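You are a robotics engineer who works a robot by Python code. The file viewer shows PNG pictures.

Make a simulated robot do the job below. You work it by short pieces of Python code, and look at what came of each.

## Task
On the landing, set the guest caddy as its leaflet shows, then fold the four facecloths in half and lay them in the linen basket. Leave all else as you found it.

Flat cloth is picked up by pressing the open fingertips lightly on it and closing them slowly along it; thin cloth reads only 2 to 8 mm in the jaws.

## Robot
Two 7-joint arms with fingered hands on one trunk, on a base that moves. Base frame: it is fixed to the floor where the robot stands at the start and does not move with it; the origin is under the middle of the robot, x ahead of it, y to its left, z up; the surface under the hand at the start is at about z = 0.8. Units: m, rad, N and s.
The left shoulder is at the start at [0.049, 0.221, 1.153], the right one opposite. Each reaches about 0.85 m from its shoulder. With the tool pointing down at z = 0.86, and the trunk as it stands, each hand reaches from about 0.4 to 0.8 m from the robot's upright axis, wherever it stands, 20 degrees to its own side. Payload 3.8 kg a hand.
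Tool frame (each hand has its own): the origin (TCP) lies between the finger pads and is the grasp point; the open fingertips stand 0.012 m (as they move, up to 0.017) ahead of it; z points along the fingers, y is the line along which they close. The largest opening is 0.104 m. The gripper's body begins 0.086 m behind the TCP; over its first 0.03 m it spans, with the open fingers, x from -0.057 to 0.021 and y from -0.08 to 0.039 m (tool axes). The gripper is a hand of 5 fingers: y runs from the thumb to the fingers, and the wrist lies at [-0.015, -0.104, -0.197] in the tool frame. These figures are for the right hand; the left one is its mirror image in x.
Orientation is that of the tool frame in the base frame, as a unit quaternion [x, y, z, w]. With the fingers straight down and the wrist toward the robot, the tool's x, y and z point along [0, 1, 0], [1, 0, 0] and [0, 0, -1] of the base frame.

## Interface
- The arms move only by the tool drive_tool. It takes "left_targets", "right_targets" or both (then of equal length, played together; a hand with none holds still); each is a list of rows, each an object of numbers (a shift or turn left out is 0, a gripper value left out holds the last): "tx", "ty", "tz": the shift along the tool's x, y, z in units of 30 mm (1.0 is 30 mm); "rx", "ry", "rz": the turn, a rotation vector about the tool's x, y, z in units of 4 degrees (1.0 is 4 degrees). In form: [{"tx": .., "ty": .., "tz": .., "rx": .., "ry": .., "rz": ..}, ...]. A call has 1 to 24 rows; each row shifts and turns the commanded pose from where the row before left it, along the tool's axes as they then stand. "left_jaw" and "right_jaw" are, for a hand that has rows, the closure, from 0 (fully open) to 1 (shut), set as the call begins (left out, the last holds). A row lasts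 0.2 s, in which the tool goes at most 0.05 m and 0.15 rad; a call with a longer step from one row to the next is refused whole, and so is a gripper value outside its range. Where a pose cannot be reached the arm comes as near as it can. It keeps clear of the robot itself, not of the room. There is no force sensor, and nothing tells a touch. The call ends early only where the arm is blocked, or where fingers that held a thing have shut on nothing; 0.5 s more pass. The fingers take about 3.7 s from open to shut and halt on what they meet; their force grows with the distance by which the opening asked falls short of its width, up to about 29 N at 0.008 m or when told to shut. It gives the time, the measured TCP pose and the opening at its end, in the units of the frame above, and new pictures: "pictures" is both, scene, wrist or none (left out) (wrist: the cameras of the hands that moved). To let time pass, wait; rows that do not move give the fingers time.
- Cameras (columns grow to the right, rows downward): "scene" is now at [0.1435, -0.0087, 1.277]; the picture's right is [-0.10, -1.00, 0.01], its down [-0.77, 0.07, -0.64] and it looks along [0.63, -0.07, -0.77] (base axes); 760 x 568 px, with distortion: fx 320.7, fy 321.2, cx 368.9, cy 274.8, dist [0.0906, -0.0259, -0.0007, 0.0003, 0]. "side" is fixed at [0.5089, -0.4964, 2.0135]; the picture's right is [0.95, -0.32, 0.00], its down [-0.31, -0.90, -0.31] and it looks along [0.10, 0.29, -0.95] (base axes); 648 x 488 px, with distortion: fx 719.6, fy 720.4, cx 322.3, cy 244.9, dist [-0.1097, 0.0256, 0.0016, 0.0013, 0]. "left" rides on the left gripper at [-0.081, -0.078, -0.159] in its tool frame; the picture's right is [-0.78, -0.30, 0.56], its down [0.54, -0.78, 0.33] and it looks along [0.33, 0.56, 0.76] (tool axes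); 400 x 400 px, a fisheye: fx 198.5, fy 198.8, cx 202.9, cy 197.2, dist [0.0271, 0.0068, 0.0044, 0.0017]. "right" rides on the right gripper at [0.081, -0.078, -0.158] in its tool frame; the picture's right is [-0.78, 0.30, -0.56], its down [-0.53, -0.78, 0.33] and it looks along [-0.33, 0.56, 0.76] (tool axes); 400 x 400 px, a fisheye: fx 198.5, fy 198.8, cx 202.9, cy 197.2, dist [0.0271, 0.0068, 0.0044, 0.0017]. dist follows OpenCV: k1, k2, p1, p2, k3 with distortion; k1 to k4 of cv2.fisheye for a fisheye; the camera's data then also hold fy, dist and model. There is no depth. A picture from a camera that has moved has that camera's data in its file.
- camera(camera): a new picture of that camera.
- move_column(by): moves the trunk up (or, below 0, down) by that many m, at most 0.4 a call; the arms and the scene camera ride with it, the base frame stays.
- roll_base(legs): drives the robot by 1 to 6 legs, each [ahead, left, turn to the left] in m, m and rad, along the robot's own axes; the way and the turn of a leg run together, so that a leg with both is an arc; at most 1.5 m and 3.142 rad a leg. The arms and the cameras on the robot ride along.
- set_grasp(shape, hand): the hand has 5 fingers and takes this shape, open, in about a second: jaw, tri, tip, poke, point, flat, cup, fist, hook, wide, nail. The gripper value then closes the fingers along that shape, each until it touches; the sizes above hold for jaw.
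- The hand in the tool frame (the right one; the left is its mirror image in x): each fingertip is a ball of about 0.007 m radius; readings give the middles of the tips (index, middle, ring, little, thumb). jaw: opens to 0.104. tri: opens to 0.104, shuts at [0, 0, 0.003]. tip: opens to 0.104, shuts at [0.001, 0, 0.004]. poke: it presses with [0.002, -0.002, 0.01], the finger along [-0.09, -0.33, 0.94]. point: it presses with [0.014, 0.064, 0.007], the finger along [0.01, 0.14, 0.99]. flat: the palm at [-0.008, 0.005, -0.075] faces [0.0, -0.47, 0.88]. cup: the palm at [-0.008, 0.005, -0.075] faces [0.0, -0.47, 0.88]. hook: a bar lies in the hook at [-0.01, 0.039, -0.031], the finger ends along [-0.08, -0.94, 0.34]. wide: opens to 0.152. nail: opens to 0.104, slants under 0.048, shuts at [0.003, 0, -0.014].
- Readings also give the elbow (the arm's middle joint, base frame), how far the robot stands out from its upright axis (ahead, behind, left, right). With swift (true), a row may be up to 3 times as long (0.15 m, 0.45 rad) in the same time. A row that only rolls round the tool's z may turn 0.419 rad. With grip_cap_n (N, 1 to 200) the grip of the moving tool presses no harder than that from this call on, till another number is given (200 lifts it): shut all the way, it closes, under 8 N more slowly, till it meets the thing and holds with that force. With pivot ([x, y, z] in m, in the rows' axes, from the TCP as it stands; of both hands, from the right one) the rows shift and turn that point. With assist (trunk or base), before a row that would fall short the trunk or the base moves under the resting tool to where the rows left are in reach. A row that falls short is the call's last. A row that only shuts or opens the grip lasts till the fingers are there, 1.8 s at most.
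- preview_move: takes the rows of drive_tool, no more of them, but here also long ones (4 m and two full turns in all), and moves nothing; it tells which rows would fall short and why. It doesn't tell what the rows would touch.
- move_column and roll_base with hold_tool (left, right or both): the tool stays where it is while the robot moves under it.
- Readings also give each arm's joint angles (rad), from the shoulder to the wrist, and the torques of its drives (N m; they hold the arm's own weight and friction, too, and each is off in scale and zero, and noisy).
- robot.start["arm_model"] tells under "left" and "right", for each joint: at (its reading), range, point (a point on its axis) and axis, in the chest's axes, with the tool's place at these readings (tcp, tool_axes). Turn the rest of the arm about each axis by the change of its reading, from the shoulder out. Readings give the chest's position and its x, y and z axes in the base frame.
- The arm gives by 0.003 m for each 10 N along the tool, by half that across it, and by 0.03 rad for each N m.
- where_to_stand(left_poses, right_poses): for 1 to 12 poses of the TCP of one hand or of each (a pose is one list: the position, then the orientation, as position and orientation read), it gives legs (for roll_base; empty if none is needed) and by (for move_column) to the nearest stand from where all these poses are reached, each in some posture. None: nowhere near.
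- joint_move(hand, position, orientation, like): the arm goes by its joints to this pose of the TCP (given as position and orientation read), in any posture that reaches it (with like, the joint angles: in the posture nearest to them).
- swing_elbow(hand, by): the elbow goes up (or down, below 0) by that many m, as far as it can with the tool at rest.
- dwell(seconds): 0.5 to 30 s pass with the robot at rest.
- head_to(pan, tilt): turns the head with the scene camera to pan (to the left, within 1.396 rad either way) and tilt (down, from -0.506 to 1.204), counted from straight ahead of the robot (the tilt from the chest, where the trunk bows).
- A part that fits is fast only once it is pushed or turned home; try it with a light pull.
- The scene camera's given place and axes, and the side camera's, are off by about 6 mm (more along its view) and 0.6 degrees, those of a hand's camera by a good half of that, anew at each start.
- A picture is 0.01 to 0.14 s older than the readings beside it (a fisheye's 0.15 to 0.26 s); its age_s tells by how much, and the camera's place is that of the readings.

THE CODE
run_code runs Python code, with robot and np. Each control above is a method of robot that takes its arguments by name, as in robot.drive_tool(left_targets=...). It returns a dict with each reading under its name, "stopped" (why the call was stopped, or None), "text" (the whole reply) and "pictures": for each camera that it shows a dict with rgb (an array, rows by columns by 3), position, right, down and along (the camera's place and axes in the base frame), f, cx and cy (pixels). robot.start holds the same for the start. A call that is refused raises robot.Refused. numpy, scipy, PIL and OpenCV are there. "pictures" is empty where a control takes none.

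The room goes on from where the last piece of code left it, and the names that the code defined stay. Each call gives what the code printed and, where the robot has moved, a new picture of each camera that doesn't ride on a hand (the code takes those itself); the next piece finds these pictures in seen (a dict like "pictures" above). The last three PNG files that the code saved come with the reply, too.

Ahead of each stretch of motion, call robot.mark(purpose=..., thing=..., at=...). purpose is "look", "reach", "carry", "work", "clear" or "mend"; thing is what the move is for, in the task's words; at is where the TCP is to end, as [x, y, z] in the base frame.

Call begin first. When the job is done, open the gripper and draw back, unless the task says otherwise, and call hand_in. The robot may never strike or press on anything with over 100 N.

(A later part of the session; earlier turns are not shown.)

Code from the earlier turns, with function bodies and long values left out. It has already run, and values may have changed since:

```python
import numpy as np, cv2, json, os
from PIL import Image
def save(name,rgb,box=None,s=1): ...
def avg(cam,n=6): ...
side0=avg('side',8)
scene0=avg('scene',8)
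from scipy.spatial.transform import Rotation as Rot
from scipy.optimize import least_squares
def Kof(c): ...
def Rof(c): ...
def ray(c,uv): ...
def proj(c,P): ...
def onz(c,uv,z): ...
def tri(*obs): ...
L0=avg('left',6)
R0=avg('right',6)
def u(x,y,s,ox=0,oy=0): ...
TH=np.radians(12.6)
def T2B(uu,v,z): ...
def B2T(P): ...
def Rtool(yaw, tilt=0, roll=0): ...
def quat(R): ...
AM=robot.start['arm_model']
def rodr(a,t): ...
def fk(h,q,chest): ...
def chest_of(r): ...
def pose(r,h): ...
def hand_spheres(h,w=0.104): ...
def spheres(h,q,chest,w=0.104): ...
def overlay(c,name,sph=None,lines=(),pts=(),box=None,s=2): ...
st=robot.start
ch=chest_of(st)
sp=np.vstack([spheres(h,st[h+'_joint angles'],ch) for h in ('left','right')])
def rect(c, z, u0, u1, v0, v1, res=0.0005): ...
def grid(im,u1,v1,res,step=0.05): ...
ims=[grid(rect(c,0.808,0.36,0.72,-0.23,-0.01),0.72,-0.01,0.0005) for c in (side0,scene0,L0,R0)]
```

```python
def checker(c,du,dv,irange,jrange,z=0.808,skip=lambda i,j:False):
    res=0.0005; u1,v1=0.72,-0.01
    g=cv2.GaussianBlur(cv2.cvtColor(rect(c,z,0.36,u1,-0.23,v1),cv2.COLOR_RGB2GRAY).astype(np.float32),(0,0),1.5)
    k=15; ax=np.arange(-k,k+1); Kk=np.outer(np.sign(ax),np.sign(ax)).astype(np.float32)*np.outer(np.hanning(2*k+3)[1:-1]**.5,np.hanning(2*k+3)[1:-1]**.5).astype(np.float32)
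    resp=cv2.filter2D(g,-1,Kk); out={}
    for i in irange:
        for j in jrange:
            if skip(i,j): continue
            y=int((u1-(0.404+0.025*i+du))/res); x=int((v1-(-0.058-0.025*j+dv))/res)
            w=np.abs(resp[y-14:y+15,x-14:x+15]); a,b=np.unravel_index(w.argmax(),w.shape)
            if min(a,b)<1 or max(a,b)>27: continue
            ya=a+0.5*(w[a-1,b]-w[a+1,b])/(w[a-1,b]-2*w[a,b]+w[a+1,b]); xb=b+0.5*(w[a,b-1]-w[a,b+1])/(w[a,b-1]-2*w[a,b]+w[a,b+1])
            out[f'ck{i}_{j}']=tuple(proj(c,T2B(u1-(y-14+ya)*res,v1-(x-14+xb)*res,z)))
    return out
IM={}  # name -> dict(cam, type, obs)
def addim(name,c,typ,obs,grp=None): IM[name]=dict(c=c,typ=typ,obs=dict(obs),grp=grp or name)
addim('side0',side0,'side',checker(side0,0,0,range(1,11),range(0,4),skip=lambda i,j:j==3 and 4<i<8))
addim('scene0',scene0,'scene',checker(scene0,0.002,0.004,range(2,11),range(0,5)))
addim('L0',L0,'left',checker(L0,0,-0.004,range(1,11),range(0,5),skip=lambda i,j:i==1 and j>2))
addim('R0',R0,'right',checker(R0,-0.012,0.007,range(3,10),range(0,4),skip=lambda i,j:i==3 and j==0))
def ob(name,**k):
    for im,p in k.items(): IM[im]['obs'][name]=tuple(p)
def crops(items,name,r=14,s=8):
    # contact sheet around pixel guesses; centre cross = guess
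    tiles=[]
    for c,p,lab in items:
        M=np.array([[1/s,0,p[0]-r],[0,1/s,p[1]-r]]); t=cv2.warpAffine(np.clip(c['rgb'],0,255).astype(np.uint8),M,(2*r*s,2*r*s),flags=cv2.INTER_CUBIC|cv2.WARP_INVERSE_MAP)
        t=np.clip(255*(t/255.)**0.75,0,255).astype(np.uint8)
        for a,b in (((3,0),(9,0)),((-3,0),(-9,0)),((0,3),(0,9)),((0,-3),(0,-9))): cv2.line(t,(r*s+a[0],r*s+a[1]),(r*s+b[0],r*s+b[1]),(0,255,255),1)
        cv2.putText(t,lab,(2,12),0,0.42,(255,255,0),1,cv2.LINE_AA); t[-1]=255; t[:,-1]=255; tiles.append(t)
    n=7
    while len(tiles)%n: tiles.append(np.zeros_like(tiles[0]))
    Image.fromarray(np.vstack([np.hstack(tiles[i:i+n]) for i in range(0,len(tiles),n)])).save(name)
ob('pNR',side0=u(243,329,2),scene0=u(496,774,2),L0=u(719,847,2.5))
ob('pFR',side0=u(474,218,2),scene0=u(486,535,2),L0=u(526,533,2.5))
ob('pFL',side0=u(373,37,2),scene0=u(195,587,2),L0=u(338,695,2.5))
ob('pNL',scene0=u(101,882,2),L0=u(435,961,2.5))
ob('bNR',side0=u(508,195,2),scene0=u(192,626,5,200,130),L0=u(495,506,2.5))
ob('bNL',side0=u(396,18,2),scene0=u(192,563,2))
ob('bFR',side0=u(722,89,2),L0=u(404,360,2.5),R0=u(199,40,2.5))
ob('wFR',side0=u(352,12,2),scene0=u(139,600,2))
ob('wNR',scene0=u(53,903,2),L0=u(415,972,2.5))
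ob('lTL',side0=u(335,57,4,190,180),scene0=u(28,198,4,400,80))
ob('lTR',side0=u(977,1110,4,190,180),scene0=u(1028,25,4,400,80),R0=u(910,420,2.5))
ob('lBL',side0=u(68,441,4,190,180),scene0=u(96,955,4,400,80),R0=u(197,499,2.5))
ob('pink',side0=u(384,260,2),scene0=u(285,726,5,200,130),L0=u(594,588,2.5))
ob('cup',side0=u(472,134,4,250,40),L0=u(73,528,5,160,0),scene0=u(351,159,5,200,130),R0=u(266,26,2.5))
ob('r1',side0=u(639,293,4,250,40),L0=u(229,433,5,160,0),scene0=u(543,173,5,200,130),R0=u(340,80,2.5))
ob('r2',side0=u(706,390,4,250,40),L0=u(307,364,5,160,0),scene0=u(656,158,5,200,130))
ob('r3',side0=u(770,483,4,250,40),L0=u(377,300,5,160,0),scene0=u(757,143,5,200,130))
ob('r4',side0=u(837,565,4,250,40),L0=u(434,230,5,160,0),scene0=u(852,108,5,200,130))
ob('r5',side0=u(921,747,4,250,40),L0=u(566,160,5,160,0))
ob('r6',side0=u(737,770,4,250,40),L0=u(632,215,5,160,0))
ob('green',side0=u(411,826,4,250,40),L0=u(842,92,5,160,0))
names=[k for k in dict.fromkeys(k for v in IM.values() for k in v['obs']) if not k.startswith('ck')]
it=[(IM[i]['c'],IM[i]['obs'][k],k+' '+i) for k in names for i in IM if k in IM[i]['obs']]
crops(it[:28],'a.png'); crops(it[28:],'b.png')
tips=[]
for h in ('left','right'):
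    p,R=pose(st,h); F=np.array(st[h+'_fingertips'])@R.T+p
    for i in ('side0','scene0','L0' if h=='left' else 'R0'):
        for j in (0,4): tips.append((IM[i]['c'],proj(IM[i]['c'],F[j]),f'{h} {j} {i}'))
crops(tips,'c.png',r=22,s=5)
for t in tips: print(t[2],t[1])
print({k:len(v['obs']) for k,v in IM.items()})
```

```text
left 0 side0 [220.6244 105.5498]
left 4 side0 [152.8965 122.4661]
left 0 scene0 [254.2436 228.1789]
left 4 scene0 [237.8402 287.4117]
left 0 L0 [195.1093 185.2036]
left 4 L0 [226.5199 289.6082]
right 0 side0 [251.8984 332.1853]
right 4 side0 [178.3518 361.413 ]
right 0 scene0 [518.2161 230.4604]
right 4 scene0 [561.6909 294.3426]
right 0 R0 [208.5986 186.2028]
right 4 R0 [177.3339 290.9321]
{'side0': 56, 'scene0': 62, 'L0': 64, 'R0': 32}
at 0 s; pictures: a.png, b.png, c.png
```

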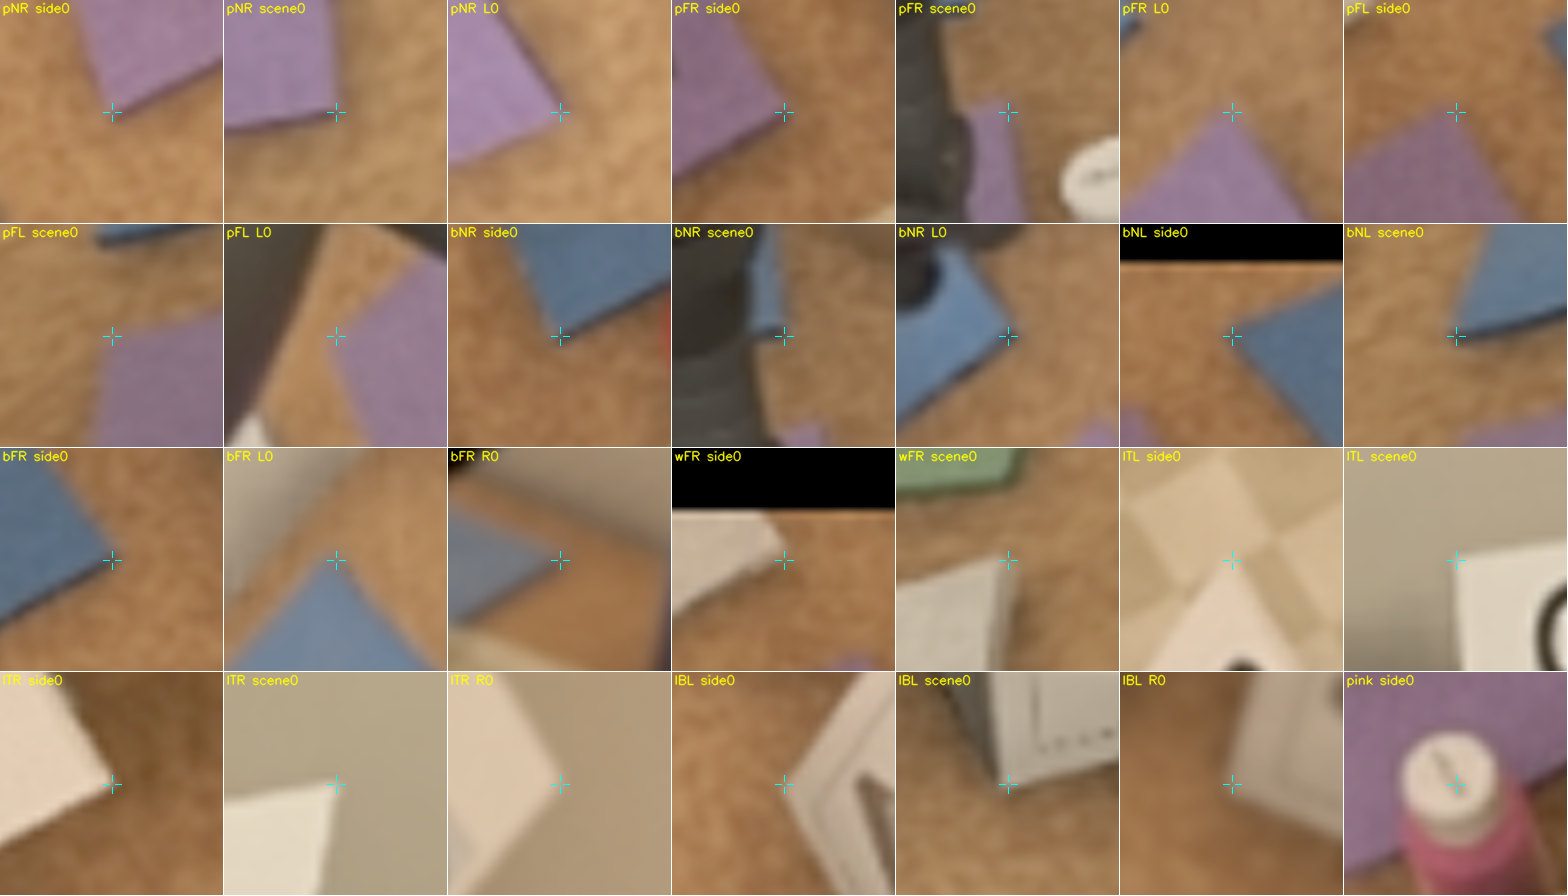

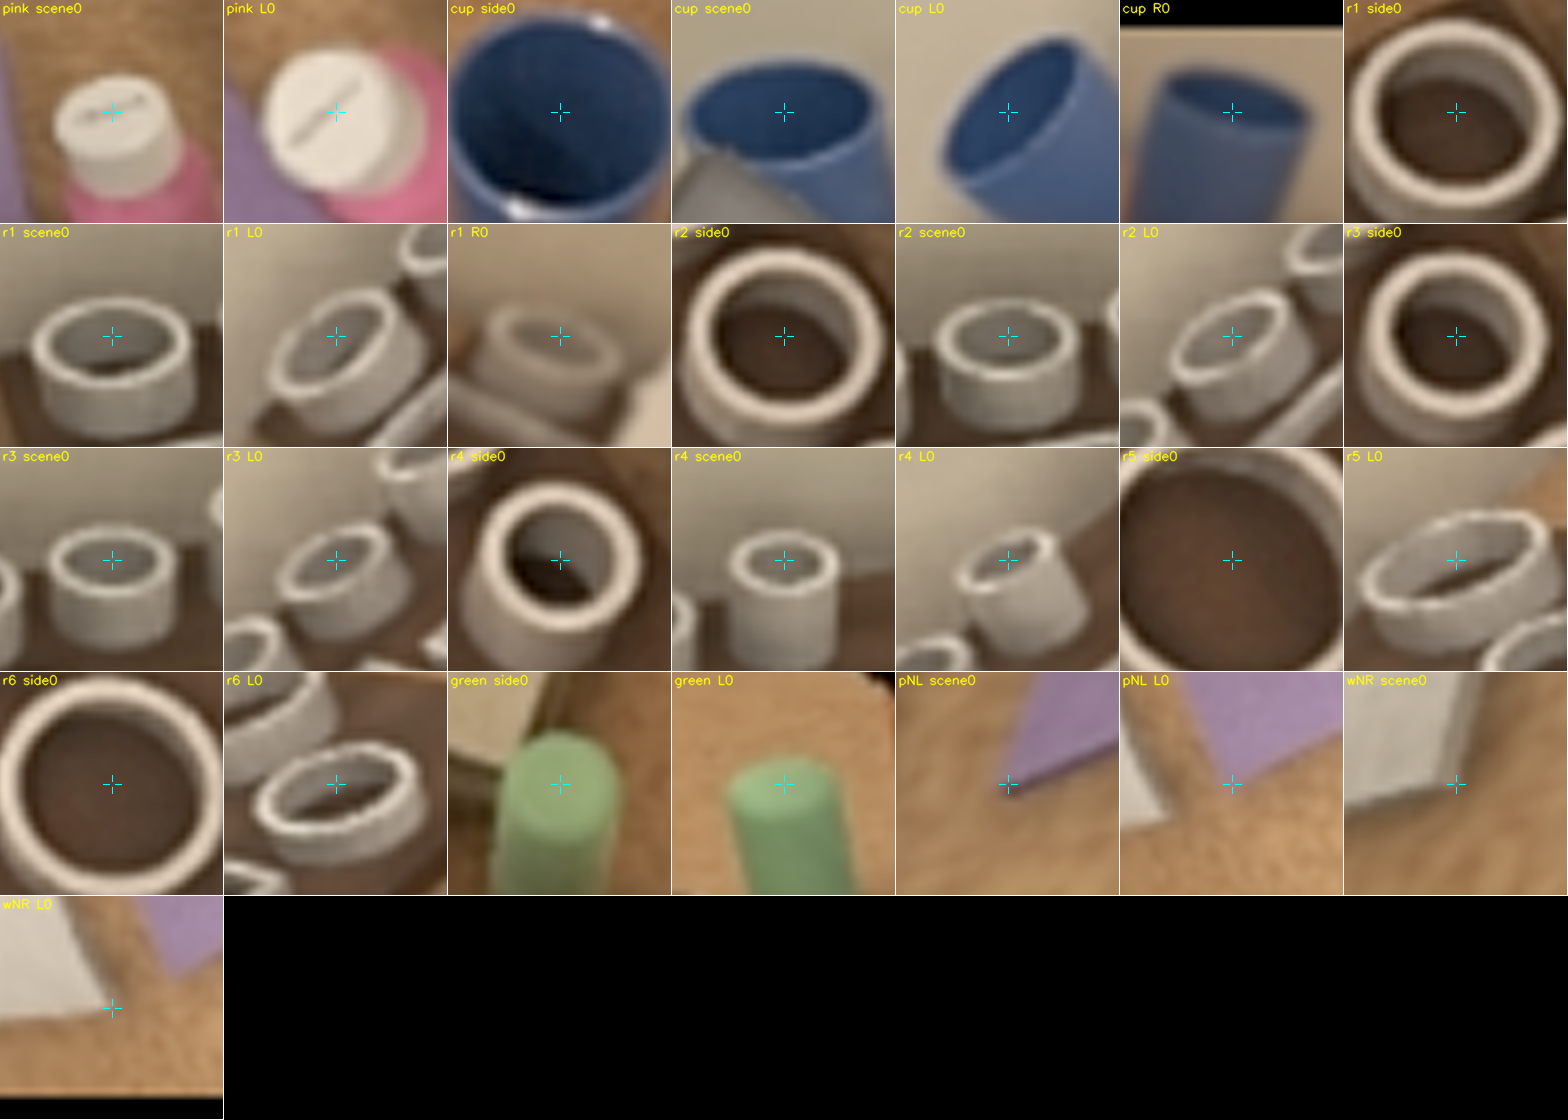

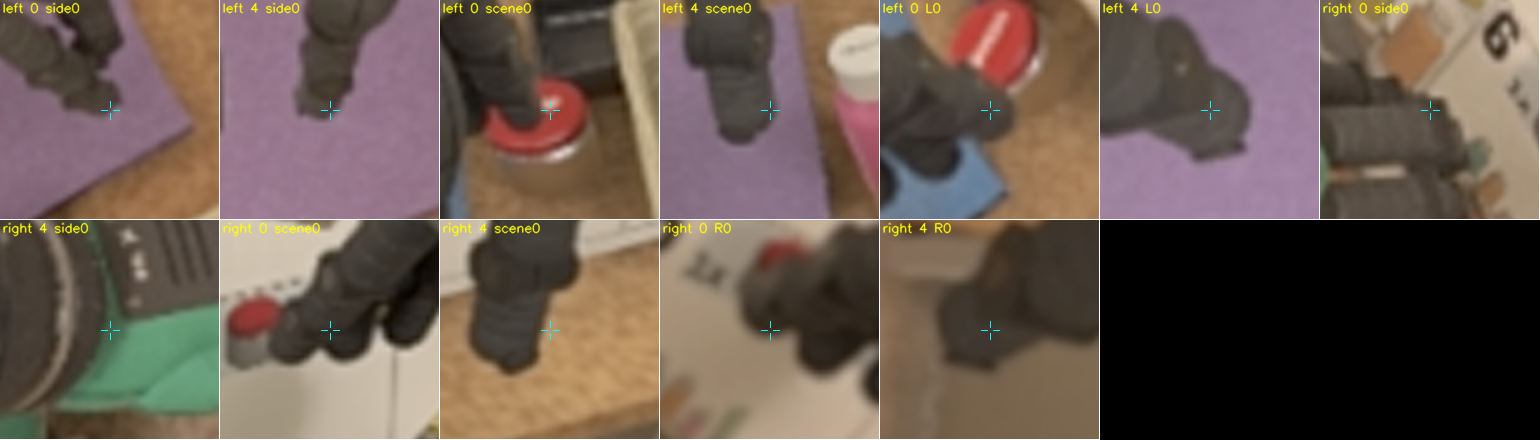

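```python
def adj(k,i,dx,dy,s=8): p=IM[i]['obs'][k]; IM[i]['obs'][k]=(p[0]+dx/s,p[1]+dy/s)
for a in [('pFR','scene0',-5,-14),('pFR','L0',0,-9),('pFL','side0',-3,-11),('pFL','scene0',-7,0),('pFL','L0',-11,4),('bNR','side0',-3,5),('bNR','scene0',0,-8),('bNR','L0',5,-6),('bNL','side0',-4,0),('bNL','scene0',-3,2),('wFR','side0',3,-12),('wFR','scene0',-5,-5),('bFR','L0',-3,-5),('bFR','R0',-5,-2),('pink','side0',-6,-9),('pink','scene0',0,3),('pink','L0',-8,8),('cup','side0',0,6),('cup','scene0',-2,1),('cup','L0',5,-2),('cup','R0',4,-11),('r1','side0',-3,1),('r1','scene0',0,5),('r1','L0',-5,7),('r1','R0',-4,9),('r2','side0',2,0),('r2','scene0',-1,3),('r2','L0',-2,2),('r3','L0',-3,3),('r4','side0',1,-3),('r4','scene0',1,3),('r6','side0',-2,5),('r6','L0',0,6),('green','L0',0,4),('pNL','scene0',-10,6),('pNL','L0',-2,6),('wNR','scene0',-16,0)]: adj(*a)
IM['L0']['tool']=pose(st,'left'); IM['R0']['tool']=pose(st,'right')
TIP=[] # (image, group, hand, world point as told, pixel)
def tipob(i,grp,h,r,j,pix):
    p,R=pose(r,h); TIP.append((i,grp,np.array(r[h+'_fingertips'][j])@R.T+p,np.array(pix,float)))
for (h,j,i,dx,dy) in [('left',0,'side0',-5,-12),('left',4,'side0',-3,-10),('left',0,'scene0',-32,-2),('left',4,'scene0',-28,8),('left',0,'L0',-2,0),('left',4,'L0',5,8),('right',0,'scene0',-37,10),('right',4,'scene0',-45,10),('right',0,'R0',0,-25),('right',4,'R0',-15,0)]:
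    p,R=pose(st,h); F=np.array(st[h+'_fingertips'][j])@R.T+p
    tipob(i,'L0' if h=='left' else 'R0',h,st,j,proj(IM[i]['c'],F)+np.array([dx,dy])/5)
TYPES=['side','scene','left','right']
CAL={t:np.zeros(6) for t in TYPES}; GRP={}; PTS={}
def corr(c,typ,m=None,g=None):
    m=CAL[typ] if m is None else m
    R=Rof(c); p=np.array(c['position'])+R@m[:3]; R=R@Rot.from_rotvec(m[3:]).as_matrix()
    if g is not None:
        p=p+g[:3]; R=Rot.from_rotvec(g[3:]).as_matrix()@R
    d=dict(c); d.update(position=p,right=R[:,0],down=R[:,1],along=R[:,2]); return d
from scipy.sparse import lil_matrix
def BA(verbose=True):
    cnt={}
    for i,v in IM.items():
        for k in v['obs']: cnt.setdefault(k,[]).append(i)
    free=[k for k in cnt if len(cnt[k])>1 and not k.startswith('ck')]
    grps=[g for g in dict.fromkeys(v['grp'] for v in IM.values()) if g not in ('side0','scene0')]
    gs={v['grp']:v.get('sig',[.002,.002,.002,.004,.004,.004]) for v in IM.values()}
    x0=[CAL[t] for t in TYPES]+[GRP.get(g,np.zeros(6)) for g in grps]+[PTS.get('ck',np.array([*T2B(0.404,-0.058,0.808),TH,0.025,0.025]))]
    x0+=[PTS[k] if k in PTS else tri(*[(IM[i]['c'],IM[i]['obs'][k]) for i in cnt[k]])[0] for k in free]
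    x0=np.concatenate(x0); ng=len(grps)
    def unpack(x):
        cal={t:x[6*i:6*i+6] for i,t in enumerate(TYPES)}; G={g:x[24+6*i:30+6*i] for i,g in enumerate(grps)}
        o=24+6*ng; ck=x[o:o+6]; P={k:x[o+6+3*i:o+9+3*i] for i,k in enumerate(free)}; return cal,G,ck,P
    def f(x,rep=False):
        cal,G,ck,P=unpack(x); r=[]; cams={}
        for t in TYPES:
            k=1 if t in('side','scene') else 0.5
            r+=[cal[t]/(k*np.array([.005,.005,.008,.009,.009,.009]))]
        for g in grps: r.append(G[g]/np.array(gs[g]))
        e1=np.array([np.cos(ck[3]),np.sin(ck[3]),0]); e2=np.array([e1[1],-e1[0],0])
        for i,v in IM.items():
            c=corr(v['c'],v['typ'],cal[v['typ']],G.get(v['grp'])); cams[i]=c
            ks=[k for k in v['obs'] if k in P or k.startswith('ck')]
            if not ks: continue
            X=np.array([P[k] if k in P else ck[:3]+e1*ck[4]*int(k[2:].split('_')[0])+e2*ck[5]*int(k.split('_')[1]) for k in ks])
            e=proj(c,X)-np.array([v['obs'][k] for k in ks]); w=np.array([0.6 if k in P else 0.35 for k in ks])
            r.append((e/w[:,None]).ravel())
            if rep: print(i,'rms %.2f'%np.sqrt((e**2).mean()),[(k,np.round(a,1).tolist()) for k,a in zip(ks,e) if np.abs(a).max()>1.0])
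        for i,g,F,pix in TIP:
            e=proj(cams[i],F+(G[g][:3] if g in G else 0))-pix; r.append(e/1.5)
            if rep: print('tip',i,g,np.round(e,1),end='; ')
        return np.concatenate(r)
    s=least_squares(f,x0,loss='soft_l1',f_scale=2,x_scale=0.005)
    cal,G,ck,P=unpack(s.x); CAL.update(cal); GRP.update(G); PTS.update(P); PTS['ck']=ck
    if verbose:
        f(s.x,True); print()
        for t in TYPES: print(t,cal[t][:3]*1000,np.degrees(cal[t][3:]))
        for g in G: print(g,G[g][:3]*1000,np.degrees(G[g][3:]))
        print('ck',ck,np.degrees(ck[3]))
        for k in P: print(k,B2T(P[k]))
def C(i): return corr(IM[i]['c'],IM[i]['typ'],None,GRP.get(IM[i]['grp']))
BA()
```

```text
side0 rms 0.41 [('lBL', [1.8, 0.2])]
scene0 rms 0.41 [('lBL', [-0.2, -2.6])]
L0 rms 0.48 [('ck2_0', [-0.1, -1.2]), ('ck2_1', [-1.1, -0.1]), ('ck2_4', [-0.3, -1.0]), ('bFR', [-0.4, -2.3])]
R0 rms 1.99 [('ck3_1', [0.5, -1.1]), ('ck3_2', [1.0, -1.2]), ('ck3_3', [1.3, -1.2]), ('bFR', [-3.6, 0.9]), ('lTR', [0.8, 5.5]), ('lBL', [-3.3, 11.5]), ('cup', [-5.4, 2.1]), ('r1', [-4.4, 1.6])]
tip side0 L0 [-0.   0.9]; tip side0 L0 [-0.9 -0.1]; tip scene0 L0 [1.3 2. ]; tip scene0 L0 [-0.  -0.6]; tip L0 L0 [1.  0.8]; tip L0 L0 [-1.8 -1.8]; tip scene0 R0 [-4.  -3.6]; tip scene0 R0 [-5.3 -6.7]; tip R0 R0 [-1.4  8.3]; tip R0 R0 [1.7 7.9]; 
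side [-5.2054 -2.4807  1.9564] [-0.1589  0.2899 -0.5137]
scene [ 4.9378  3.9805 -6.5108] [0.5098 0.5114 0.0425]
left [ 2.171   0.9486 -2.064 ] [ 0.2248 -0.3862 -0.1232]
right [ 0.1252 -6.2006  6.5017] [-0.3129  0.2233  0.2121]
L0 [-2.5104 -0.2317  0.9196] [ 0.0906 -0.3708  0.0649]
R0 [ 6.8701  0.249  -0.8412] [-0.1022  0.0254 -0.3753]
ck [0.4079 0.0276 0.8116 0.2146 0.0248 0.025 ] 12.297463019295751
pNR [0.3557 0.0591 0.8069]
pFR [0.5924 0.046  0.8135]
pFL [0.6057 0.2835 0.8073]
bNR [0.6313 0.053  0.8088]
bNL [0.6339 0.289  0.8078]
bFR [0.8652 0.044  0.8187]
wFR [0.6022 0.3199 0.8099]
lTL [ 0.5277 -0.234   1.0671]
lTR [ 0.5237 -0.6496  1.0697]
lBL [ 0.3819 -0.2348  0.8151]
pink [0.4916 0.0141 0.8874]
cup [ 0.8155 -0.0507  0.8866]
r1 [ 0.8532 -0.1381  0.8432]
r2 [ 0.8541 -0.1941  0.8401]
r3 [ 0.8529 -0.2466  0.841 ]
r4 [ 0.8524 -0.2972  0.8511]
r5 [ 0.8385 -0.3847  0.8417]
r6 [ 0.7652 -0.3513  0.835 ]
green [ 0.6107 -0.3235  0.9305]
pNL [0.3651 0.2937 0.807 ]
wNR [0.3626 0.3185 0.8069]
at 0 s; pictures: none, as the robot has not moved
```

```python
ckR={k:IM['R0']['obs'].pop(k) for k in list(IM['R0']['obs']) if k.startswith('ck')}
GRP.clear(); CAL={t:np.zeros(6) for t in TYPES}
BA()
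ck=PTS['ck']
ims=[grid(rect(C(c),ck[2],0.36,0.72,-0.23,-0.01),0.72,-0.01,0.0005) for c in ('side0','scene0','L0','R0')]
Image.fromarray(np.hstack(ims)).save('a.png')
```

```text
side0 rms 0.36 []
scene0 rms 0.32 []
L0 rms 0.43 [('ck2_0', [-0.1, -1.3]), ('ck2_1', [-1.1, -0.1]), ('ck2_4', [-0.4, -1.0])]
R0 rms 0.29 []
tip side0 L0 [-0.6  0.9]; tip side0 L0 [-1.5 -0.2]; tip scene0 L0 [1.5 1.7]; tip scene0 L0 [ 0.2 -0.9]; tip L0 L0 [1.1 0.8]; tip L0 L0 [-1.3 -0.5]; tip scene0 R0 [-0.2  0.7]; tip scene0 R0 [ 0.1 -0.4]; tip R0 R0 [-0.6  1.1]; tip R0 R0 [ 1.  -0.5]; 
side [-4.8739 -0.8279  2.5358] [-0.0125  0.4924 -0.5293]
scene [ 4.1232  1.6319 -3.3845] [0.5115 0.4665 0.0797]
left [1.5743 0.2374 0.0778] [ 0.1519 -0.3341 -0.1423]
right [0.4605 2.3164 6.5661] [-0.2397  0.0569 -0.0479]
L0 [1.3506 0.1117 0.7432] [ 0.0791 -0.2873  0.0955]
R0 [-0.285   0.072  -0.6341] [-0.1092  0.1261 -0.0841]
ck [0.4131 0.0284 0.8093 0.2163 0.0248 0.0251] 12.391494024975858
pNR [0.3606 0.0594 0.8042]
pFR [0.598  0.0463 0.811 ]
pFL [0.6116 0.2849 0.8046]
bNR [0.6371 0.0534 0.8062]
bNL [0.6399 0.2903 0.8054]
bFR [0.8751 0.0502 0.8071]
wFR [0.6082 0.3214 0.8074]
lTL [ 0.5319 -0.2345  1.0659]
lTR [ 0.527  -0.6509  1.068 ]
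lBL [ 0.3839 -0.2337  0.8112]
pink [0.4968 0.0142 0.8854]
cup [ 0.8218 -0.0497  0.8827]
r1 [ 0.8603 -0.1375  0.8383]
r2 [ 0.8605 -0.1942  0.8376]
r3 [ 0.8592 -0.2469  0.8384]
r4 [ 0.8586 -0.2976  0.8485]
r5 [ 0.8448 -0.3852  0.8386]
r6 [ 0.7712 -0.3517  0.8321]
green [ 0.616  -0.3239  0.9284]
pNL [0.3698 0.2947 0.8051]
wNR [0.3672 0.3195 0.805 ]
at 0 s; pictures: a.png
```

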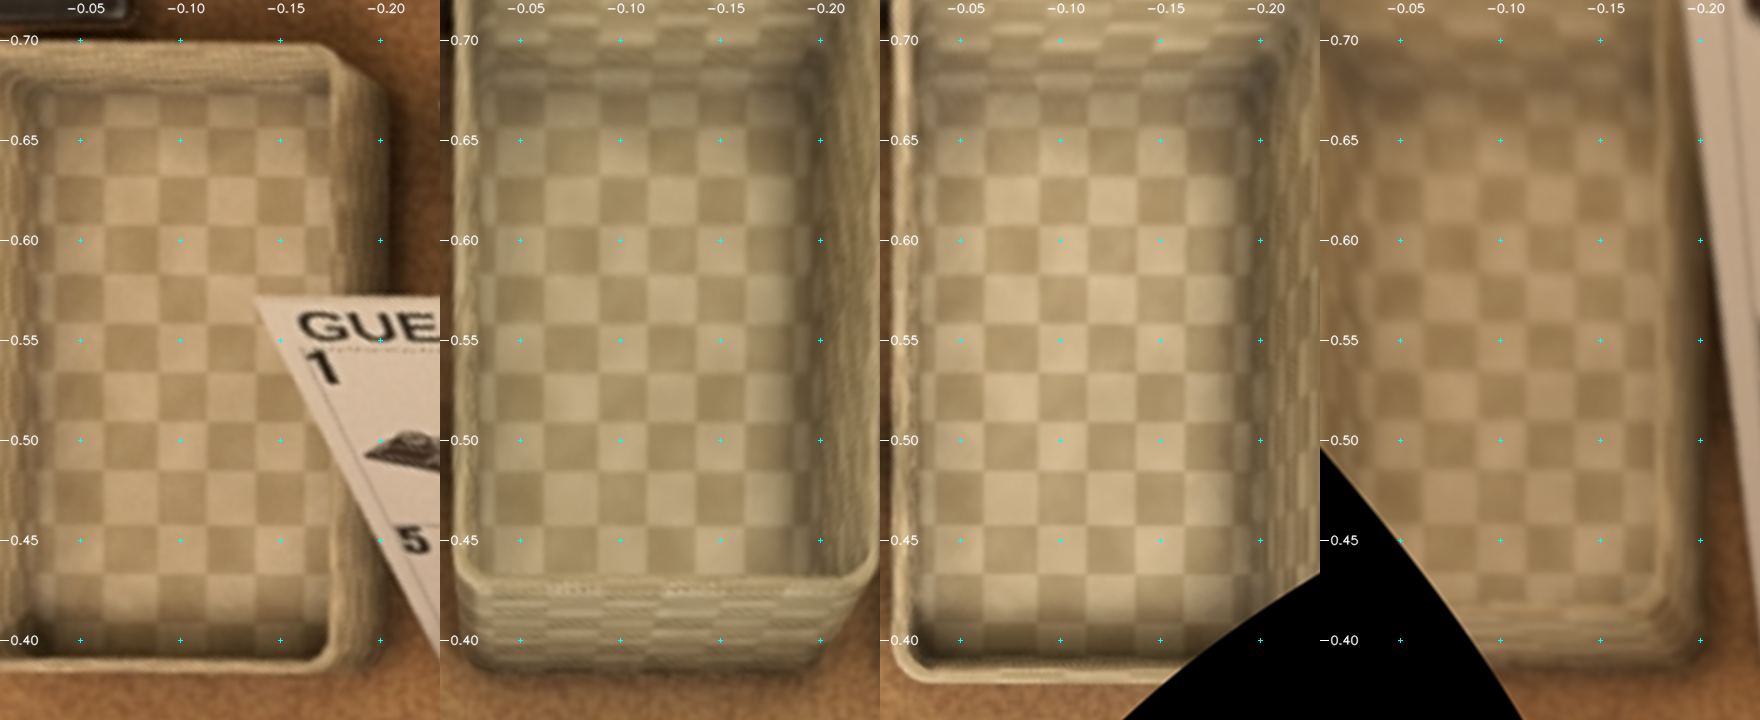

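```python
for k,p in ckR.items():
    i,j=k[2:].split('_'); IM['R0']['obs'][f'ck{int(i)-1}_{j}']=p
BA(False); print(CAL, PTS['ck'])
cs,cc,cl=C('side0'),C('scene0'),C('L0')
ZT=0.804
print('edges',B2T(onz(cs,[u(*p,2) for p in [(1243,763),(935,974),(710,0),(560,976),(100,140)]],ZT)))
print('near',B2T(onz(cc,[u(*p,2) for p in [(0,985),(700,762),(1366,555),(1262,480)]],ZT)))
s4=lambda *p:u(*p,4,250,40); c5=lambda *p:u(*p,5,200,130); l5=lambda *p:u(*p,5,160,0)
def TT(n,*o): P,e=tri(*o); print(n,B2T(P),e); return B2T(P)
TT('dishframe FL',(cs,s4(527,313)),(cc,c5(519,252)),(cl,l5(251,503)))
TT('dishframe FR',(cs,s4(647,490)),(cc,c5(730,219)),(cl,l5(400,367)))
TT('brushframe FL',(cs,s4(637,526)),(cc,c5(762,233)),(cl,l5(436,353)))
TT('brushframe FR',(cs,s4(733,669)),(cc,c5(920,207)),(cl,l5(552,260)))
TT('brushframe NR',(cs,s4(661,711)),(cc,c5(941,250)),(cl,l5(601,274)))
TT('brushframe NL',(cs,s4(566,567)),(cc,c5(785,277)),(cl,l5(489,377)))
TT('caddy NR',(cs,s4(768,985)),(cl,l5(798,170)))
TT('caddy FL',(cs,s4(655,230)),(cc,c5(470,186)))
TT('brush a',(cs,s4(386,680)),(cc,c5(860,397)))
TT('brush b',(cs,s4(431,690)),(cc,c5(888,371)),(cl,l5(655,382)))
TT('brush c',(cs,s4(385,818)),(cc,c5(1008,419)),(cl,l5(808,361)))
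TT('brush d',(cs,s4(339,805)),(cc,c5(986,447)),(cl,l5(814,395)))
TT('dish FL',(cs,s4(284,164)),(cc,c5(253,378)),(cl,l5(114,755)))
TT('balm',(cs,s4(113,227)),(cc,c5(258,497)),(cl,l5(181,859)))
TT('basket FL',(cs,s4(165,252)),(cc,c5(343,387)),(cl,l5(193,712)))
TT('basket FR',(cs,s4(368,555)),(cc,c5(772,305)),(cl,l5(545,380)))
TT('basket NL',(cs,u(299,358,2)),(cc,c5(485,992)),(cl,u(818,718,2.5)))
TT('basket NR',(cs,u(390,522,2)),(cc,c5(1030,845)))
print('orange foot',B2T(onz(cl,u(425,318,8,300,0),ZT)),'green foot',B2T(onz(cl,u(300,615,8,300,0),ZT)))
for z in (0.88,0.89,0.9): print('orange cap',B2T(onz(cs,s4(692,1083),z)))
Image.fromarray(grid(rect(cs,0.838,0.58,0.92,-0.52,0.08,0.0004),0.92,0.08,0.0004)).save('a.png')
Image.fromarray(grid(rect(cs,0.824,0.58,0.92,-0.52,0.08,0.0004),0.92,0.08,0.0004)).save('b.png')
```

```text
{'side': array([-0.0048, -0.0008,  0.0018, -0.0002,  0.0089, -0.0095]), 'scene': array([ 0.0043,  0.0016, -0.0033,  0.0092,  0.0079,  0.0012]), 'left': array([ 0.0015,  0.0002,  0.0001,  0.0025, -0.0058, -0.0027]), 'right': array([-0.0001,  0.0027,  0.0069, -0.0036,  0.002 , -0.0011])} [0.4134 0.0283 0.8092 0.2167 0.0248 0.0251]
edges [[ 0.91   -0.7341  0.804 ]
 [ 0.5878 -0.7356  0.804 ]
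 [ 0.9231  0.147   0.804 ]
 [ 0.3284 -0.5795  0.804 ]
 [ 0.327   0.3186  0.804 ]]
near [[ 0.3273  0.3329  0.804 ]
 [ 0.321  -0.0846  0.804 ]
 [ 0.3266 -0.7307  0.804 ]
 [ 0.4343 -0.7235  0.804 ]]
dishframe FL [ 0.8151 -0.1159  0.8288] [array([-0. , -0.1]), array([0.2, 0.3]), array([-0.2, -0.1])]
dishframe FR [ 0.8138 -0.2188  0.8283] [array([ 0.1, -0.1]), array([-0.2,  0.4]), array([-0. , -0.4])]
brushframe FL [ 0.7995 -0.2316  0.8287] [array([-0.1,  0.1]), array([ 0.1, -0.1]), array([-0.1,  0.2])]
brushframe FR [ 0.7967 -0.3122  0.829 ] [array([-0.3,  1.2]), array([-0.1,  0.1]), array([-0.9, -0.2])]
brushframe NR [ 0.7602 -0.3105  0.8284] [array([-0.1, -0. ]), array([0.3, 0.1]), array([-0.3,  0. ])]
brushframe NL [ 0.7622 -0.2313  0.8265] [array([0., 0.]), array([-0.1,  0.6]), array([-0.3, -0.6])]
caddy NR [ 0.7343 -0.4366  0.8186] [array([ 0. , -0.1]), array([0.1, 0. ])]
caddy FL [ 0.8948 -0.1053  0.8183] [array([-0. , -0.1]), array([0.1, 0.1])]
brush a [ 0.6642 -0.2364  0.8304] [array([ 0. , -0.4]), array([0.3, 0.2])]
brush b [ 0.6769 -0.2525  0.8326] [array([-0.1,  0.5]), array([-0.2, -0.3]), array([-0.1,  0.1])]
brush c [ 0.6294 -0.2914  0.8325] [array([-0., -0.]), array([ 0. , -0.1]), array([0. , 0.1])]
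brush d [ 0.6158 -0.2759  0.8321] [array([ 0.1, -0.2]), array([ 0.1, -0.1]), array([0.2, 0.2])]
dish FL [0.7618 0.0131 0.8221] [array([-0.1, -0.5]), array([0.3, 0.6]), array([-0.1, -0.5])]
balm [0.6722 0.0176 0.8327] [array([0.1, 0.5]), array([ 0.2, -0.1]), array([-0.6,  0.3])]
basket FL [ 0.6759 -0.0261  0.8746] [array([-0., -0.]), array([0.5, 0.1]), array([-0.5,  0.2])]
basket FR [ 0.6742 -0.2     0.8771] [array([-0.5,  1.2]), array([0.3, 0.8]), array([-2. , -0.7])]
basket NL [ 0.3916 -0.0273  0.8733] [array([-0.4,  0.4]), array([-0.4, -0.1]), array([-0.2, -0.6])]
basket NR [ 0.3914 -0.1976  0.8727] [array([ 0. , -0.1]), array([0.1, 0.1])]
orange foot [ 0.6591 -0.4657  0.804 ] green foot [ 0.617  -0.3235  0.804 ]
orange cap [ 0.667  -0.4626  0.88  ]
orange cap [ 0.6645 -0.4637  0.89  ]
orange cap [ 0.662  -0.4649  0.9   ]
at 0 s; pictures: a.png, b.png
```

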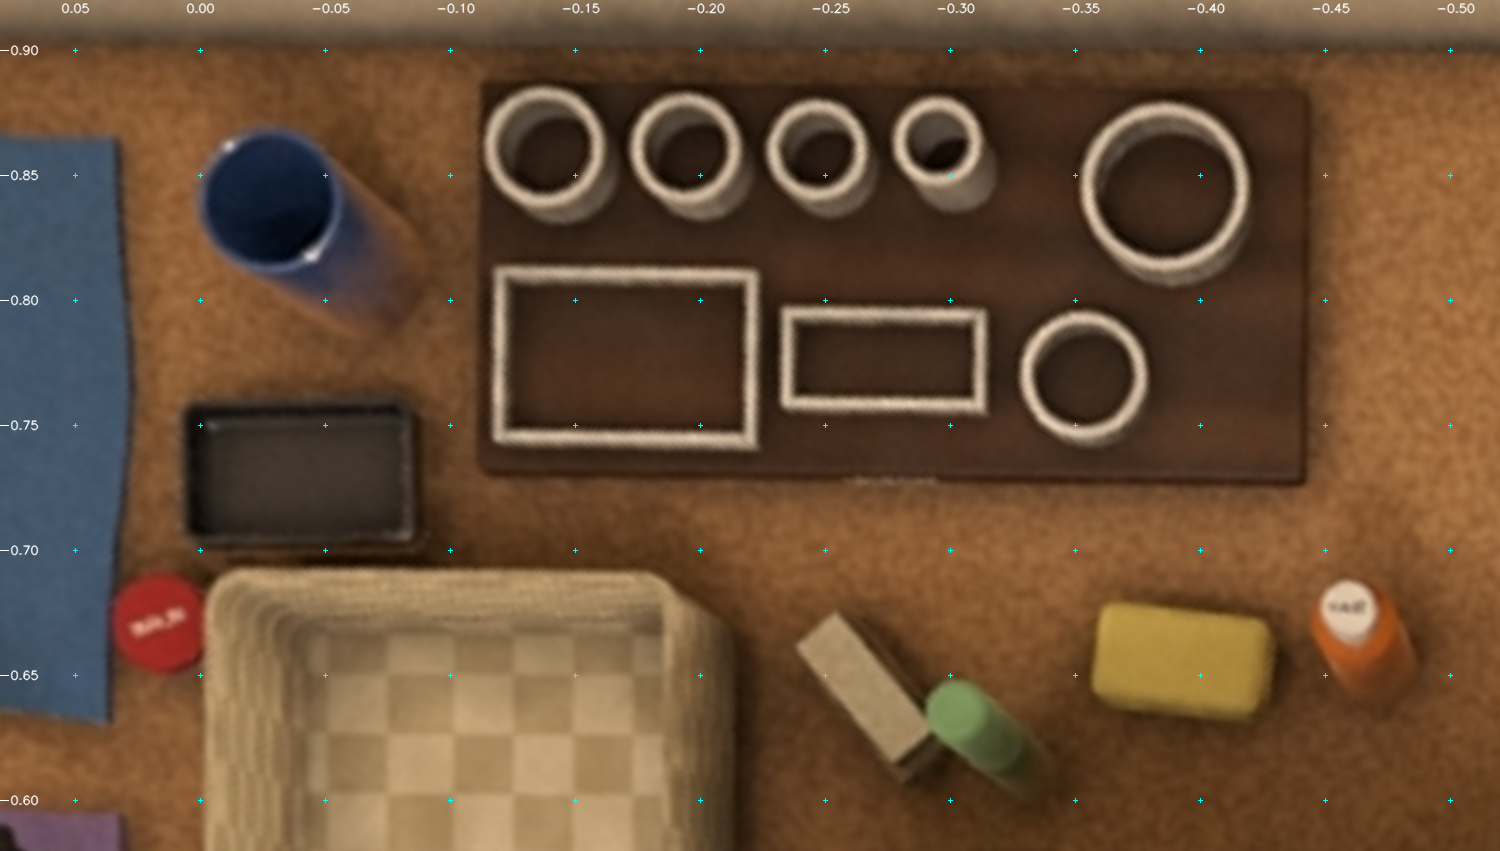

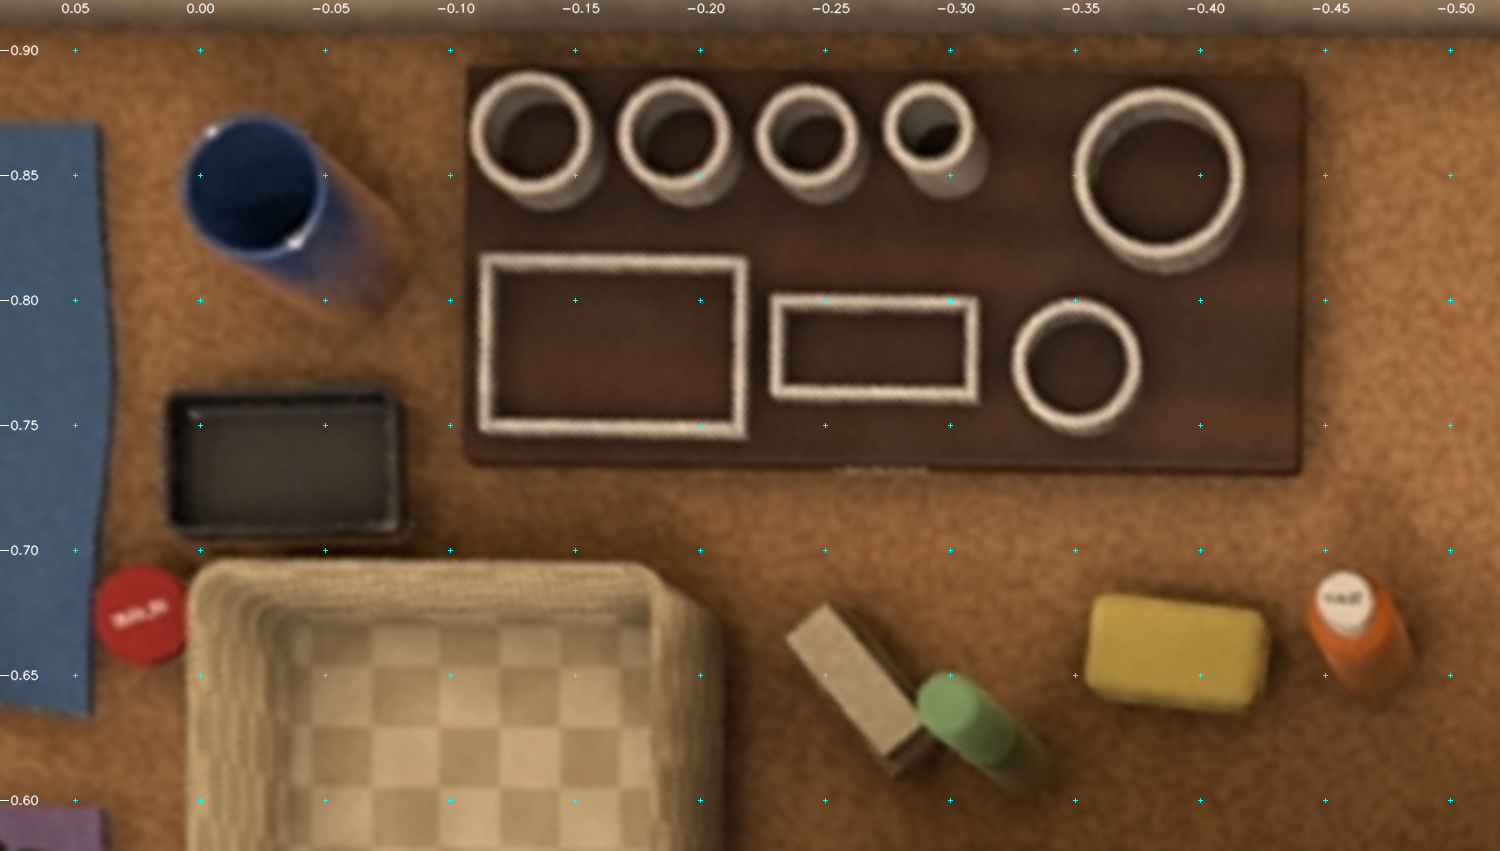

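```python
import time
print(os.cpu_count())
A=[];b=[]
for c,p in ((cc,u(1030,218,2)),(cc,u(1103,5,2)),(cs,u(1290,757,2)),(C('R0'),u(800,250,2.5)),(C('R0'),u(960,137,2.5))):
    o=B2T(c['position']); d=B2T(ray(c,p)); n=np.array([-d[1],d[0]]); n/=np.linalg.norm(n); A.append(n); b.append(n@o[:2])
x=np.linalg.lstsq(np.array(A),np.array(b),rcond=None)[0]; print('wall corner',x,np.array(A)@x-b)
ZT=0.805
RT=Rot.from_euler('z',TH).as_matrix()
def sd_box(P,c,hs,R=None):
    Q=P-np.array(c)
    if R is not None: Q=Q@R
    d=np.abs(Q)-np.array(hs); return np.linalg.norm(np.maximum(d,0),axis=-1)+np.minimum(d.max(-1),0)
def sd_cyl(P,uu,v,r,z1,z0=0.80):
    a=np.hypot(P[...,0]-uu,P[...,1]-v)-r; b=np.abs(P[...,2]-(z0+z1)/2)-(z1-z0)/2
    return np.hypot(np.maximum(a,0),np.maximum(b,0))+np.minimum(np.maximum(a,b),0)
la=np.arctan2(0.53-0.384,1.067-0.811); RL=Rot.from_euler('y',la).as_matrix()
Rz=lambda d:Rot.from_euler('z',d,degrees=True).as_matrix()
ENV=dict(
 table=lambda P:sd_box(P,(0.619,-0.05,0.79),(0.297,0.685,0.015)),
 wallB=lambda P:0.932-P[...,0], wallR=lambda P:P[...,1]+0.752,
 leaflet=lambda P:sd_box(P,(0.4595,-0.4425,0.9375),(0.004,0.2085,0.149),RL),
 gus1=lambda P:sd_box(P,(0.525,-0.328,0.88),(0.04,0.005,0.08)), gus2=lambda P:sd_box(P,(0.525,-0.557,0.88),(0.04,0.005,0.08)),
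 bL=lambda P:sd_box(P,(0.533,-0.0235,0.84),(0.147,0.004,0.036)),bR=lambda P:sd_box(P,(0.533,-0.2015,0.84),(0.147,0.004,0.036)),
 bN=lambda P:sd_box(P,(0.388,-0.1125,0.84),(0.004,0.09,0.036)),bF=lambda P:sd_box(P,(0.678,-0.1125,0.84),(0.004,0.09,0.036)),
 caddy=lambda P:sd_box(P,(0.814,-0.272,0.811),(0.08,0.166,0.007)))
RING=dict(teal=(0.8605,-0.1378,0.024,0.838),orange=(0.860,-0.1945,0.022,0.838),pink=(0.8595,-0.247,0.0205,0.838),green=(0.859,-0.298,0.0175,0.848),cup=(0.845,-0.386,0.0335,0.838),balm=(0.772,-0.3515,0.025,0.831))
for k,a in RING.items(): ENV['ring_'+k]=(lambda a:lambda P:sd_cyl(P,*a))(a)
OBJ=dict(teal=('c',0.495,-0.692,0.0175,0.90),orange=('c',0.661,-0.465,0.0155,0.902),pink=('c',0.497,0.014,0.014,0.886),green=('c',0.616,-0.324,0.011,0.929),cup=('c',0.822,-0.05,0.0275,0.883),balm=('c',0.672,0.0176,0.02,0.833),
 dish=('b',0.7335,-0.0335,0.029,0.046,0.822,0),soap=('b',0.658,-0.392,0.022,0.035,0.828,-4),brush=('b',0.6466,-0.264,0.0135,0.0345,0.832,-51))
def sd_obj(P,o):
    if o[0]=='c': return sd_cyl(P,*o[1:])
    return sd_box(P,(o[1],o[2],(o[5]+0.8)/2),(o[3],o[4],(o[5]-0.8)/2),Rz(o[6]))
def clear(S,skip=(),objs=None,detail=False):
    # S (...,n,4) in base frame
    P=B2T(S[...,:3]); objs=OBJ if objs is None else objs; D={}
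    for k,f in ENV.items():
        if k not in skip: D[k]=f(P)-S[...,3]
    for k,o in objs.items():
        if k not in skip: D[k]=sd_obj(P,o)-S[...,3]
    if detail: return sorted([(round(float(v.min()),4),k,int(np.unravel_index(v.argmin(),v.shape)[-1])) for k,v in D.items()])[:4]
    return np.min([v.min(-1) for v in D.values()],axis=0)
def fkb(h,q,ct,cR):
    m=AM[h]; n=len(q); R=np.broadcast_to(cR,(n,3,3)); t=np.broadcast_to(ct,(n,3)); P=[];A=[]
    for i in range(7):
        p=R@m['P'][i]+t; P.append(p); A.append(R@m['A'][i]); d=(q[:,i]-m['q0'][i])[:,None,None]
        R=R@(np.eye(3)+np.sin(d)*m['K'][i]+(1-np.cos(d))*m['K2'][i]); t=p-R@m['P'][i]
    return R@np.array(m['tcp'])+t,R@m['R0'],np.stack(P,1),np.stack(A,1)
def ikb(h,p,R,ct,cR,q0,it=40,mar=0.08):
    q=q0.copy(); lim=AM[h]['lim']
    for k in range(it):
        pp,RR,P,A=fkb(h,q,ct,cR); e=np.c_[p-pp,0.25*Rot.from_matrix(R@RR.transpose(0,2,1)).as_rotvec()]
        J=np.concatenate([np.cross(A,pp[:,None]-P),0.25*A],2).transpose(0,2,1)
        dq=(J.transpose(0,2,1)@np.linalg.solve(J@J.transpose(0,2,1)+3e-4*np.eye(6),e[...,None]))[...,0]
        dq*=np.minimum(1,0.4/np.maximum(np.abs(dq).max(1),1e-9))[:,None]
        q=np.clip(q+dq,lim[:,0]+mar,lim[:,1]-mar)
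    return q,np.linalg.norm(e,axis=1)
def sphb(h,q,ct,cR,w):
    p,R,P,A=fkb(h,q,ct,cR); s=hand_spheres(h,w); n=len(q)
    X=[np.einsum('nij,kj->nki',R,s[:,:3])+p[:,None]]; r=list(s[:,3])
    for k in (-0.025,0,0.025): X.append((P[:,5]+A[:,5]*k)[:,None]); r.append(0.029)
    for k in np.linspace(0,0.9,7): X.append((P[:,4]+(P[:,5]-P[:,4])*k)[:,None]); r.append(0.028)
    for k in np.linspace(0,1,3): X.append((P[:,3]+(P[:,4]-P[:,3])*k)[:,None]); r.append(0.045+0.015*(1-k))
    for k in np.linspace(0.2,0.85,4): X.append((P[:,1]+(P[:,3]-P[:,1])*k)[:,None]); r.append(0.055)
    X=np.concatenate(X,1); return np.concatenate([X,np.broadcast_to(np.array(r)[None,:,None],(n,len(r),1))],2),P
def Rt(yaw,tilt=0,roll=0): return Rtool(yaw+np.degrees(TH),tilt,roll)
def handS(h,p,R,w):
    s=hand_spheres(h,w); s=np.vstack([s,[(-0.015 if h=='right' else 0.015),-0.104,-0.197,0.045]]); return np.c_[s[:,:3]@R.T+p,s[:,3]]
def scan(h,name,pos,w,yaws,tilts,rolls=(0,),objs=None,skip=()):
    for ro in rolls:
        print(h,name,'roll',ro,'yaws',list(yaws))
        for ti in tilts: print('  tilt',ti,[int(1000*clear(handS(h,T2B(*pos),Rt(y,ti,ro),w),skip=(name,)+skip,objs=objs)) for y in yaws])
scan('right','teal',(0.495,-0.690,0.89),0.05,range(-40,21,10),(0,15,30),(0,-10,10))
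for n,z in (('orange',0.892),('green',0.915)):
    for h in ('left','right'): scan(h,n,(OBJ[n][1],OBJ[n][2],z),0.05,range(-120,121,15),(0,15,30))
```

```text
2
wall corner [ 0.9127 -0.741 ] [ 0.0041 -0.0012  0.0009  0.0027 -0.0065]
right teal roll 0 yaws [-40, -30, -20, -10, 0, 10, 20]
  tilt 0 [-13, -11, -6, 0, 1, -15, -32]
  tilt 15 [-8, -5, -2, 2, 1, -24, -48]
  tilt 30 [-13, -5, 2, 4, 1, -30, -61]
right teal roll -10 yaws [-40, -30, -20, -10, 0, 10, 20]
  tilt 0 [-19, -13, -7, -2, -1, 0, 0]
  tilt 15 [-15, -13, -8, -3, 1, 1, -22]
  tilt 30 [-15, -9, -6, -2, 1, -10, -42]
right teal roll 10 yaws [-40, -30, -20, -10, 0, 10, 20]
  tilt 0 [-19, -17, -13, -13, -31, -49, -64]
  tilt 15 [-12, -12, -10, -9, -26, -51, -75]
  tilt 30 [-10, -6, -6, -5, -18, -50, -80]
left orange roll 0 yaws [-120, -105, -90, -75, -60, -45, -30, -15, 0, 15, 30, 45, 60, 75, 90, 105, 120]
  tilt 0 [54, 41, 16, -2, -13, -16, -12, -8, -13, -13, -9, 1, 18, 41, 53, 53, 53]
  tilt 15 [46, 46, 27, 1, -16, -20, -39, -41, -34, -35, -45, -34, -8, 26, 49, 60, 61]
  tilt 30 [40, 39, 13, 11, -12, -19, -45, -32, -24, -26, -39, -35, -4, 19, 37, 55, 61]
right orange roll 0 yaws [-120, -105, -90, -75, -60, -45, -30, -15, 0, 15, 30, 45, 60, 75, 90, 105, 120]
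  tilt 0 [54, 54, 53, 41, 18, 1, -9, -13, -13, -8, -12, -16, -13, -2, 16, 41, 53]
  tilt 15 [46, 46, 46, 26, -8, -34, -45, -35, -34, -41, -39, -20, -16, 1, 27, 59, 61]
  tilt 30 [40, 37, 21, 18, -3, -35, -39, -26, -24, -32, -45, -19, -12, 13, 39, 61, 61]
left green roll 0 yaws [-120, -105, -90, -75, -60, -45, -30, -15, 0, 15, 30, 45, 60, 75, 90, 105, 120]
  tilt 0 [25, 3, -13, -7, -2, -5, -12, -22, -26, -27, -25, -18, -6, 10, 22, 10, -2]
  tilt 15 [23, 33, 7, -11, -17, -19, -37, -29, -25, -26, -29, -37, -35, -16, 18, 5, -7]
  tilt 30 [23, 32, 38, 10, 1, -9, -36, -28, -35, -35, -28, -39, -44, -15, 11, 0, -3]
right green roll 0 yaws [-120, -105, -90, -75, -60, -45, -30, -15, 0, 15, 30, 45, 60, 75, 90, 105, 120]
  tilt 0 [-10, 2, 16, 10, -6, -18, -25, -27, -26, -22, -12, -5, -2, -7, -13, 2, 28]
  tilt 15 [-7, -1, 11, 6, -19, -37, -29, -26, -25, -29, -37, -31, -23, -13, -22, 8, 29]
  tilt 30 [-2, -3, 4, 17, -2, -34, -28, -35, -35, -28, -36, -30, -31, -21, -4, 34, 28]
at 0 s; pictures: none, as the robot has not moved
```

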